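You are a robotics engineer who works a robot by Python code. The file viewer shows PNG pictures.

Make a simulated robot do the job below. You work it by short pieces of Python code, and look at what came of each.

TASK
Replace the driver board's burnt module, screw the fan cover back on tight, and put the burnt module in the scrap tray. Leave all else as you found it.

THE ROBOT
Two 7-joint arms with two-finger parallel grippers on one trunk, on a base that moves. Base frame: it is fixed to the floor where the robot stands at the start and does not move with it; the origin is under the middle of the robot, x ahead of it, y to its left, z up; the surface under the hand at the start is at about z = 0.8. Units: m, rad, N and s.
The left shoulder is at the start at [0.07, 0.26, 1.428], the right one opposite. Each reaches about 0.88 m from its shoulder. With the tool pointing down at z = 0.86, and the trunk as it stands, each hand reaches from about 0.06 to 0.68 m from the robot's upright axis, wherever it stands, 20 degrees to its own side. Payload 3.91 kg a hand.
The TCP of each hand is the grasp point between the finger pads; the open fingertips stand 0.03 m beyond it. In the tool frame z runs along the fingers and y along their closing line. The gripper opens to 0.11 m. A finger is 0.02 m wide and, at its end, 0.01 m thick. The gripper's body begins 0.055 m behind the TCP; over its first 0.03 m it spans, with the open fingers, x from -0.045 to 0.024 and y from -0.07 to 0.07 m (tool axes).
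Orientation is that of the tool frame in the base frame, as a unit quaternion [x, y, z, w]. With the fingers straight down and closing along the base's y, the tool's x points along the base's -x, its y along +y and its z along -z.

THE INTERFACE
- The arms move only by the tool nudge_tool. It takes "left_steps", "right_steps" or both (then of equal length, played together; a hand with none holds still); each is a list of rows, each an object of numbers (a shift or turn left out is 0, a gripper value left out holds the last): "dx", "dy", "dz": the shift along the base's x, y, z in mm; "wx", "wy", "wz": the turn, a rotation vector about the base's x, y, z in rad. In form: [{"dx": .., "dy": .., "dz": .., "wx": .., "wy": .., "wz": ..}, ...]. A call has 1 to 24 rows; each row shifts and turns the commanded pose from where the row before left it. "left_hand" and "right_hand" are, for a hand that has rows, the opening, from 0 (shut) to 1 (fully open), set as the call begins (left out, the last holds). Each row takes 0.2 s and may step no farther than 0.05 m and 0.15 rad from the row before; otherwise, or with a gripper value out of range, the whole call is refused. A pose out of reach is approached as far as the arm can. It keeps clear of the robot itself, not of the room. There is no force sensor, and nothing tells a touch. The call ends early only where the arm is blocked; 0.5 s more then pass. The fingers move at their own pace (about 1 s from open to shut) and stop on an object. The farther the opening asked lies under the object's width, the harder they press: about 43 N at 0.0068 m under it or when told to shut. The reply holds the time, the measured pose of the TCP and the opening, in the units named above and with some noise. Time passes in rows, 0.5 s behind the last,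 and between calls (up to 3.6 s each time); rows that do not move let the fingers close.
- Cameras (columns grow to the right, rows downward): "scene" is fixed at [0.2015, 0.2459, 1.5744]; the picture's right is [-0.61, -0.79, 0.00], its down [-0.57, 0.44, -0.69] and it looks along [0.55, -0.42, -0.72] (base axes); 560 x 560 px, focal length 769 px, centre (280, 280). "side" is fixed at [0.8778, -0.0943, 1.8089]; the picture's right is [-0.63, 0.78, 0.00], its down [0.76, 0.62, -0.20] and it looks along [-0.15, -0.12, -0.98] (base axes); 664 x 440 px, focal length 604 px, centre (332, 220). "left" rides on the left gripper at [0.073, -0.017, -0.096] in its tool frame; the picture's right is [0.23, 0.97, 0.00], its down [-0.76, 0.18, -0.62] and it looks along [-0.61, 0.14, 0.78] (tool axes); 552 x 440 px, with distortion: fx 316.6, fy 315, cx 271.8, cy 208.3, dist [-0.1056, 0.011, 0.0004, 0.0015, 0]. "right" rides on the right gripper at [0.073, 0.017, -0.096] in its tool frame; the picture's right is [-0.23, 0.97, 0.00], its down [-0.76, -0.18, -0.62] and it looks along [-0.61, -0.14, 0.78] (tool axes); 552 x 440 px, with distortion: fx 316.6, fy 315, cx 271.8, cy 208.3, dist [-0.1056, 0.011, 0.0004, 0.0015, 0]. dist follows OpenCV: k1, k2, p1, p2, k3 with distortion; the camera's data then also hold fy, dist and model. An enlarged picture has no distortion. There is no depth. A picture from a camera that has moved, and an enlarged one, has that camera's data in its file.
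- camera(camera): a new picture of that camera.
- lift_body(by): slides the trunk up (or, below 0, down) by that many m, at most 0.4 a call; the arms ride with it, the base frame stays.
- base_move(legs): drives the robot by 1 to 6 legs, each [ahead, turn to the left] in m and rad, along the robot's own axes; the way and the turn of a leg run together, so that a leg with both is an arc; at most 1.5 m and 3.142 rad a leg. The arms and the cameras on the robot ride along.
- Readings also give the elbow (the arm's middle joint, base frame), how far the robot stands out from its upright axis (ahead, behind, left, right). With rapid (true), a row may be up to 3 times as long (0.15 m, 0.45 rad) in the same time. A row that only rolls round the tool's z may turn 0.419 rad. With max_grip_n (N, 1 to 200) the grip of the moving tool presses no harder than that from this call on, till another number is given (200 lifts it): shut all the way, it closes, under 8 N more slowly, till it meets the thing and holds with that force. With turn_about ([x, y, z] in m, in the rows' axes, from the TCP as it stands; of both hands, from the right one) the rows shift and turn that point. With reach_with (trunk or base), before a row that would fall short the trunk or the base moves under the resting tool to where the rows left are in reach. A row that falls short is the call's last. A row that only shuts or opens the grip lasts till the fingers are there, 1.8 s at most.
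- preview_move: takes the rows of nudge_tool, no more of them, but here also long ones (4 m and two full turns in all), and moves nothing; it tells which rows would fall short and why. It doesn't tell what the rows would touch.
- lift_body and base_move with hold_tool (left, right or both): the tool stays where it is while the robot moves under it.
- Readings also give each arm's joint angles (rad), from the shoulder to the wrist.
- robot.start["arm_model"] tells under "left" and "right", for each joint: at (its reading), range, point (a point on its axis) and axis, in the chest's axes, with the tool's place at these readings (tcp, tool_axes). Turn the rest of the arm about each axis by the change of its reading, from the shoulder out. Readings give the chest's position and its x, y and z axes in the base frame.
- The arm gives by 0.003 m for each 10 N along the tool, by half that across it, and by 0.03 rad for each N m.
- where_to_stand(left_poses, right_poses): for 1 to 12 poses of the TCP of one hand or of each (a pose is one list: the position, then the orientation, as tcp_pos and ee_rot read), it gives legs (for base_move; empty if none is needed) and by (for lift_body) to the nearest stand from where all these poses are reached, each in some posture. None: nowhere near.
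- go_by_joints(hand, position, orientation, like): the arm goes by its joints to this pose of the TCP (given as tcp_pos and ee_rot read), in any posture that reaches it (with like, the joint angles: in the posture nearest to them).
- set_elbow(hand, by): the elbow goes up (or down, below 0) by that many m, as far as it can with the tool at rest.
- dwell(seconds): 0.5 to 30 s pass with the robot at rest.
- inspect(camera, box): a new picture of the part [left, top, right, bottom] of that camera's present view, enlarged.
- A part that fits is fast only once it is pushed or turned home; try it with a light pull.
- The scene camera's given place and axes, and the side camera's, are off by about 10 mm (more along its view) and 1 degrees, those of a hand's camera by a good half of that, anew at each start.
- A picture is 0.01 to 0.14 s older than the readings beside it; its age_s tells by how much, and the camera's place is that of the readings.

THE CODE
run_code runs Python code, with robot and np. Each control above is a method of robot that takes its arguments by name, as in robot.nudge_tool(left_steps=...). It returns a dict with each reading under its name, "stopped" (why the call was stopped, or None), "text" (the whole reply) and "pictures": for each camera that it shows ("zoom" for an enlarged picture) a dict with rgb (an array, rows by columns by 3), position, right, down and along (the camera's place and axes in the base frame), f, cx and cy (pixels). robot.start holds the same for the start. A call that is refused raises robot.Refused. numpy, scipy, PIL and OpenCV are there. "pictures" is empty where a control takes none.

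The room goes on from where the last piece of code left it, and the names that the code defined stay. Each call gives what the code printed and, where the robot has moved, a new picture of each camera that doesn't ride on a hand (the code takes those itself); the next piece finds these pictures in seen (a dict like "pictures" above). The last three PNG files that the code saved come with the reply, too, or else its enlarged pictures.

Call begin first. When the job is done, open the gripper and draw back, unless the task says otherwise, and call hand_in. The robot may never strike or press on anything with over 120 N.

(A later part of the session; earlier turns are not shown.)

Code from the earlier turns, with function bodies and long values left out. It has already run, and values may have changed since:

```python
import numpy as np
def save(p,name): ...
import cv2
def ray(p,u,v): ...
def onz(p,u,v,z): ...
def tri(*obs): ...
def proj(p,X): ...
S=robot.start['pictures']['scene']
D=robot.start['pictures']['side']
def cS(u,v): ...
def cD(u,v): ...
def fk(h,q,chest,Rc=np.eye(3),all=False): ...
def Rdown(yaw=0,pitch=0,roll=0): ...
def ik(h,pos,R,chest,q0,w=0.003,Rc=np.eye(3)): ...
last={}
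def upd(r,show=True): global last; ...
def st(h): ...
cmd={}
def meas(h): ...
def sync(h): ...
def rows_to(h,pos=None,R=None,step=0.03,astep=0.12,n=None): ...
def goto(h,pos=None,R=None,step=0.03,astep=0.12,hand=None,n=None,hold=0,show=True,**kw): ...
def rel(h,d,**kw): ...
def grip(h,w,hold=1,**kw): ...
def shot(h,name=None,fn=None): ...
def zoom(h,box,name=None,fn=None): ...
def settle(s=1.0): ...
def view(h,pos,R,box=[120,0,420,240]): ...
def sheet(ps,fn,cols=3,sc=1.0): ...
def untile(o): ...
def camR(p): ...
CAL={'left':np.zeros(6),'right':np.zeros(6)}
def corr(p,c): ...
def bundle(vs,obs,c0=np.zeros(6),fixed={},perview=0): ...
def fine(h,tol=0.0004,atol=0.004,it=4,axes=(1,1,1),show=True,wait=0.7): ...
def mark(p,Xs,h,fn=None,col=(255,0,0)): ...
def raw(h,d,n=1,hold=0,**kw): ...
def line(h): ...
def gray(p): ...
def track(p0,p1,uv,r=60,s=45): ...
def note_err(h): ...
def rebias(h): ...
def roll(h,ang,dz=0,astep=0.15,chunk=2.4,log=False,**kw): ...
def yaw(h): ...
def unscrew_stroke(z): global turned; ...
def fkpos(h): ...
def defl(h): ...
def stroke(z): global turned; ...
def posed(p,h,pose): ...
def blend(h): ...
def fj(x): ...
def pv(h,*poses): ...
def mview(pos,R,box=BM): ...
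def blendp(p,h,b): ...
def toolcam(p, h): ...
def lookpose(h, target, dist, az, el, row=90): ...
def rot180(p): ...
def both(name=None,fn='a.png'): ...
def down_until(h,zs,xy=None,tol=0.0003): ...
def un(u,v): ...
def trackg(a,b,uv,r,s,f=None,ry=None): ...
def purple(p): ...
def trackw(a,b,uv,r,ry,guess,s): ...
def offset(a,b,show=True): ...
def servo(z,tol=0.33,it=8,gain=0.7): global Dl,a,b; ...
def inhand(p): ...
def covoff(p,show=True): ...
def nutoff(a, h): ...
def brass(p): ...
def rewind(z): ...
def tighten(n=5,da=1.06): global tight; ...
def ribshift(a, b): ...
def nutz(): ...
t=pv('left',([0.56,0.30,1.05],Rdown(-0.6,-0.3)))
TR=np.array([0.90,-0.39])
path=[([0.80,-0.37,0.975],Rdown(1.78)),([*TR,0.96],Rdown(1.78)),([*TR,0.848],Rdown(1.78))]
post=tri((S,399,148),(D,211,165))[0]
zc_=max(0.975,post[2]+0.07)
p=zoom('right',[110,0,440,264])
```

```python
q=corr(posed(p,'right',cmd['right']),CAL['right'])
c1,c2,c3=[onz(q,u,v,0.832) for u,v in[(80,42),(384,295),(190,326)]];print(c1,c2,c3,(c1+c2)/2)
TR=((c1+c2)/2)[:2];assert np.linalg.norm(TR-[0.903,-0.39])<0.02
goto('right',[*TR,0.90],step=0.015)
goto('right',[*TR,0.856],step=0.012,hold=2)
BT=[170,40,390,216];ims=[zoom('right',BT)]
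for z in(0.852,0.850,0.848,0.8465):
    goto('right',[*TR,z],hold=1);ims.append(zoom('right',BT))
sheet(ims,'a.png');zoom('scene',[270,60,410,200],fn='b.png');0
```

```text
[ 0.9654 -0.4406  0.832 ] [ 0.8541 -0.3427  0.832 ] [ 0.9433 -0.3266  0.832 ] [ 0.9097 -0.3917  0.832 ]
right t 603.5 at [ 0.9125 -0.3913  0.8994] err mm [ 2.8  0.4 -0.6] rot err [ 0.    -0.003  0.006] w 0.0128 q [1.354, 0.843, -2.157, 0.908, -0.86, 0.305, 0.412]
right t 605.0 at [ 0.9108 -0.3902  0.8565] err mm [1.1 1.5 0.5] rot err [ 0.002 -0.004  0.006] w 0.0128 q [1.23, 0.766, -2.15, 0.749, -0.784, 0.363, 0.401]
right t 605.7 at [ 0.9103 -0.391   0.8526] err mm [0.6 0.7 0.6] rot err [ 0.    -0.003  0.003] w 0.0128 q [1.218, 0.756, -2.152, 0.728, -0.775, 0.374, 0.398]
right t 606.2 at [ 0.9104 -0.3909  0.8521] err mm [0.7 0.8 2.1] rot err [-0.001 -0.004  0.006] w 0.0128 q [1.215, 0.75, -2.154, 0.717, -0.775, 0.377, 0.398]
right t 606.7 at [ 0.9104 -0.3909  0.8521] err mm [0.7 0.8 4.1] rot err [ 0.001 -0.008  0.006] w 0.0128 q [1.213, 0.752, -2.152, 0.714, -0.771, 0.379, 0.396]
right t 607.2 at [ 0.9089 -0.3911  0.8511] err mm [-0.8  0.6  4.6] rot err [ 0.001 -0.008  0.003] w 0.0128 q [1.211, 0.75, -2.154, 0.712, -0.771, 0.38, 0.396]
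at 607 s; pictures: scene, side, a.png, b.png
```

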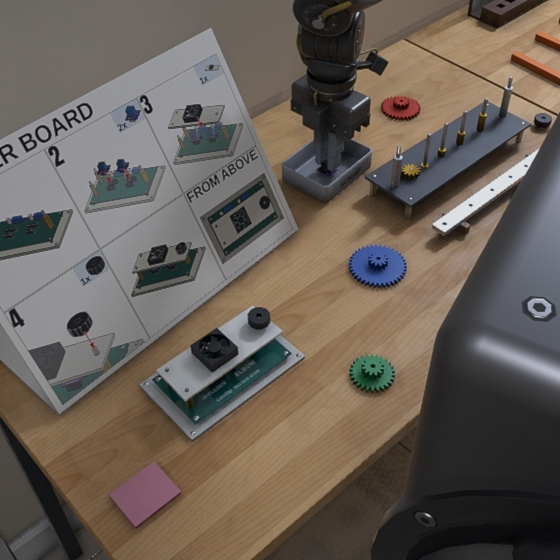

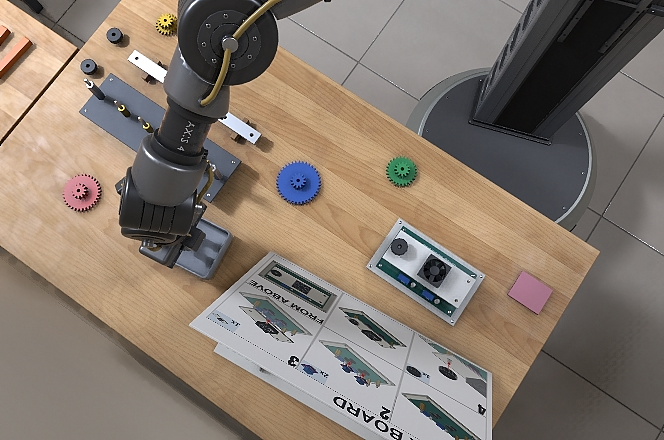

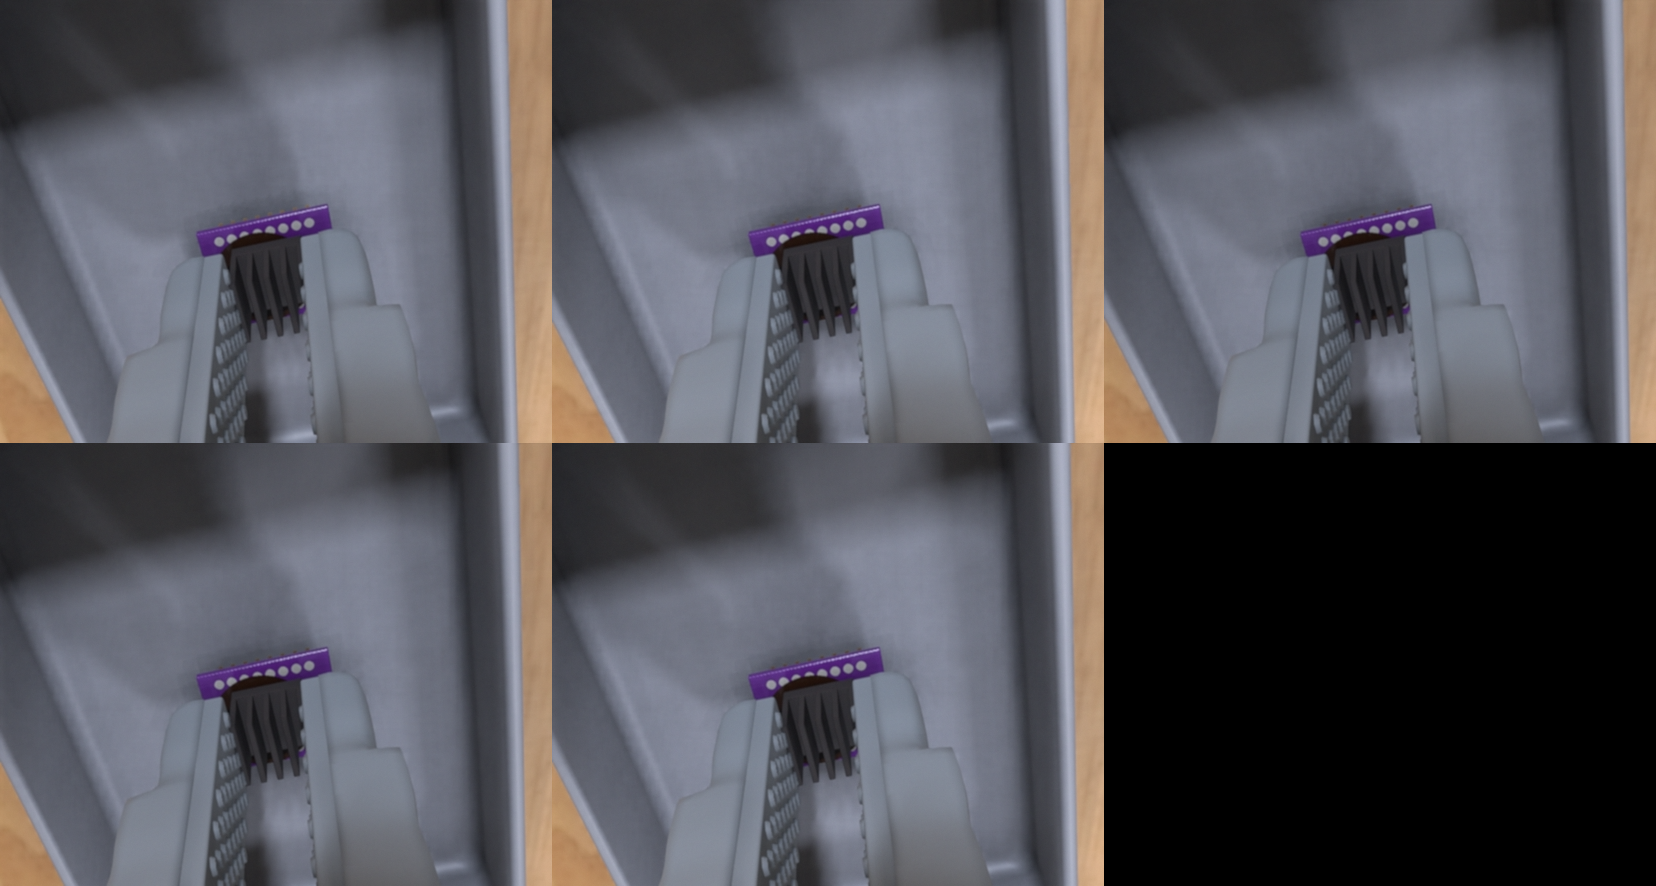

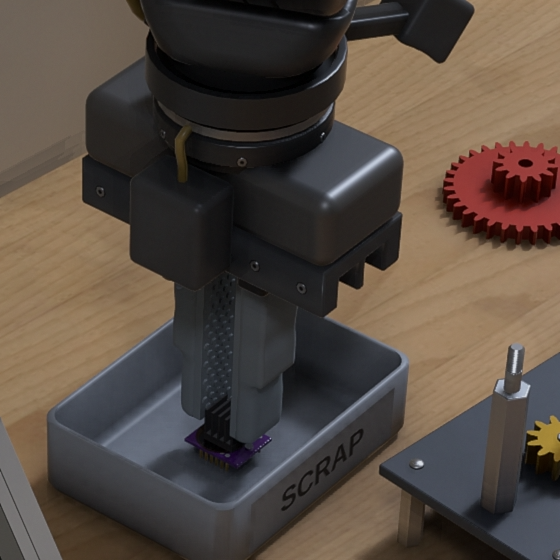

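```python
goto('right',[*TR,0.8505],hold=1)
grip('right',0.028,hold=1)
goto('right',[*TR,0.92],step=0.015,hold=1);a=zoom('right',[110,0,440,264])
goto('right',[0.90,-0.385,1.02],step=0.025,show=False)
path=[([0.78,-0.35,1.03],Rdown(1.5)),([0.62,-0.36,1.06],Rdown(1.2))]
t=pv('right',*path);print(t);assert 'every row' in t
for x in path: goto('right',*x,show=False)
grip('right',0.11,max_grip_n=200);grip('left',0.11,max_grip_n=200)
settle(2)
b=zoom('scene',[130,280,310,450]);c_=zoom('scene',[270,115,390,235])
sheet([a,b,c_],'a.png')
# compare the fixed side view with the start
now=shot('side');d=cv2.absdiff(cv2.GaussianBlur(now['rgb'],(0,0),1),cv2.GaussianBlur(D['rgb'],(0,0),1))
sheet([D['rgb'],now['rgb'],np.clip(d.astype(int)*3,0,255).astype(np.uint8)],'b.png',cols=2)
```

```text
right t 607.8 at [ 0.9089 -0.3913  0.8512] err mm [-0.8  0.4  0.7] rot err [ 0.003 -0.005  0.006] w 0.0128 q [1.216, 0.756, -2.15, 0.723, -0.775, 0.375, 0.396]
right t 608.5 at [ 0.9099 -0.3921  0.8507] err mm [ 0.2 -0.4  0.2] rot err [ 0.002 -0.004  0.006] w 0.0279 q [1.213, 0.756, -2.15, 0.721, -0.773, 0.375, 0.396]
right t 610.1 at [ 0.9107 -0.3918  0.9206] err mm [ 1.  -0.1  0.6] rot err [ 0.003 -0.005  0.003] w 0.0279 q [1.395, 0.885, -2.117, 0.972, -0.92, 0.264, 0.398]
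every row is in reach
right t 616.4 at [ 0.6208 -0.3611  1.0612] err mm [ 0.8 -1.1  1.2] rot err [-0.003  0.001  0.004] w 0.1096 q [1.693, 1.445, -1.97, 2.491, -1.389, -0.211, 1.792]
left t 617.6 at [0.3938 0.4106 1.0499] err mm [ 0.1  0.1 -1.8] rot err [ 0.003 -0.002  0.003] w 0.1098 q [1.428, 1.279, -1.745, 2.405, -1.105, -0.382, 1.984]
at 620 s; pictures: scene, side, a.png, b.png
```

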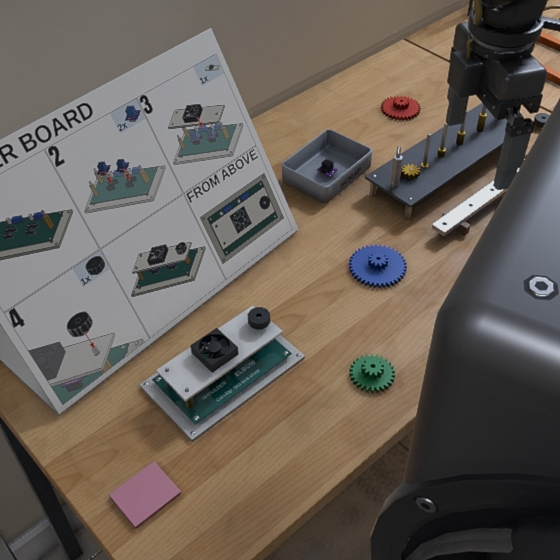

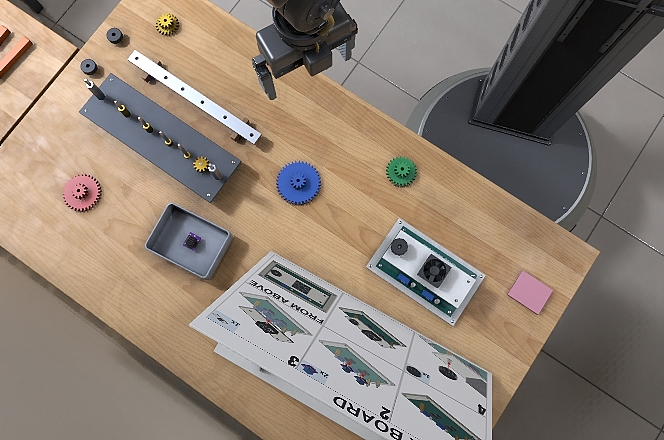

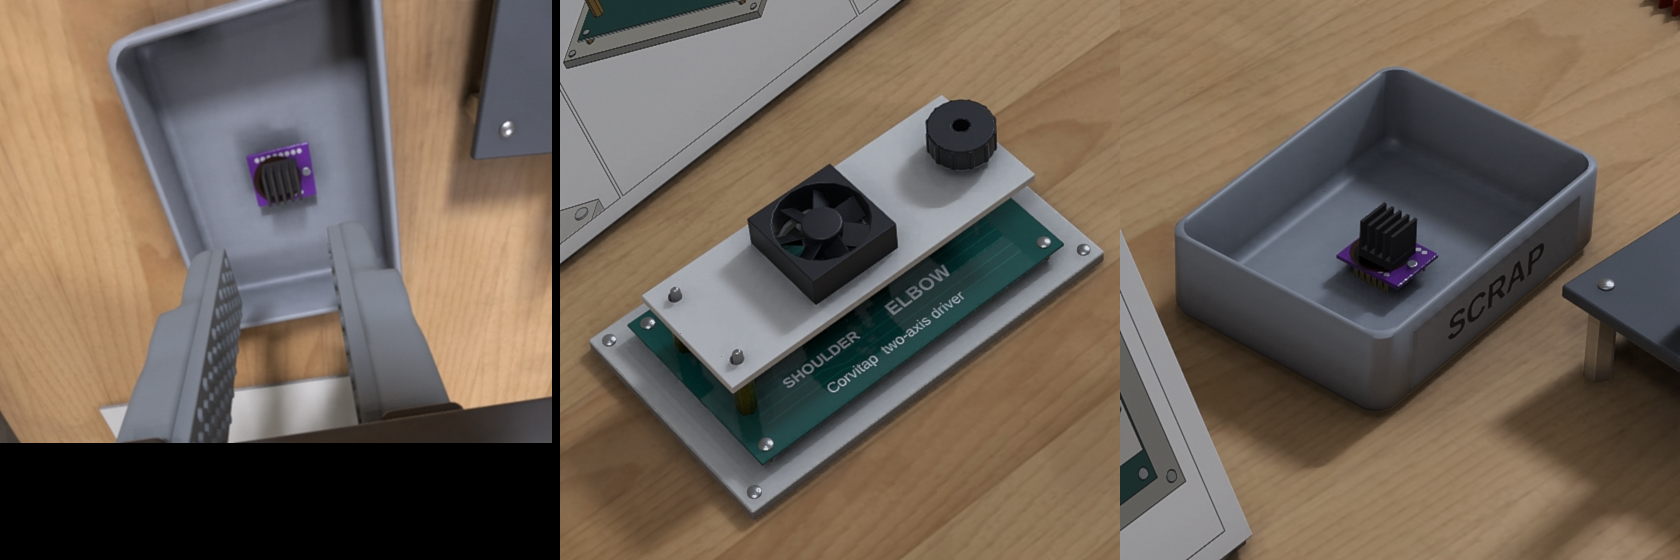

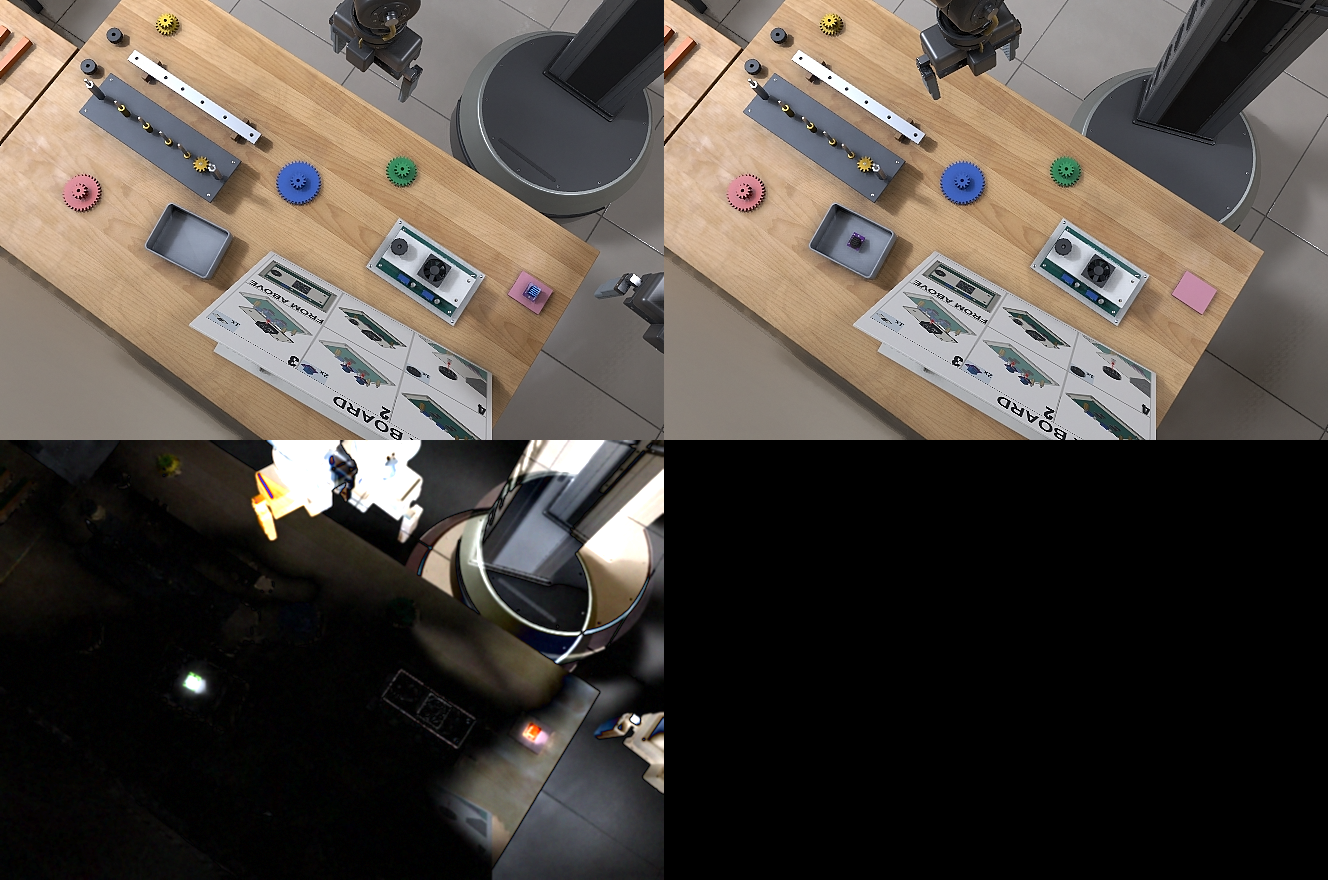

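Request:
hand_in()

```text
Handed in.
```

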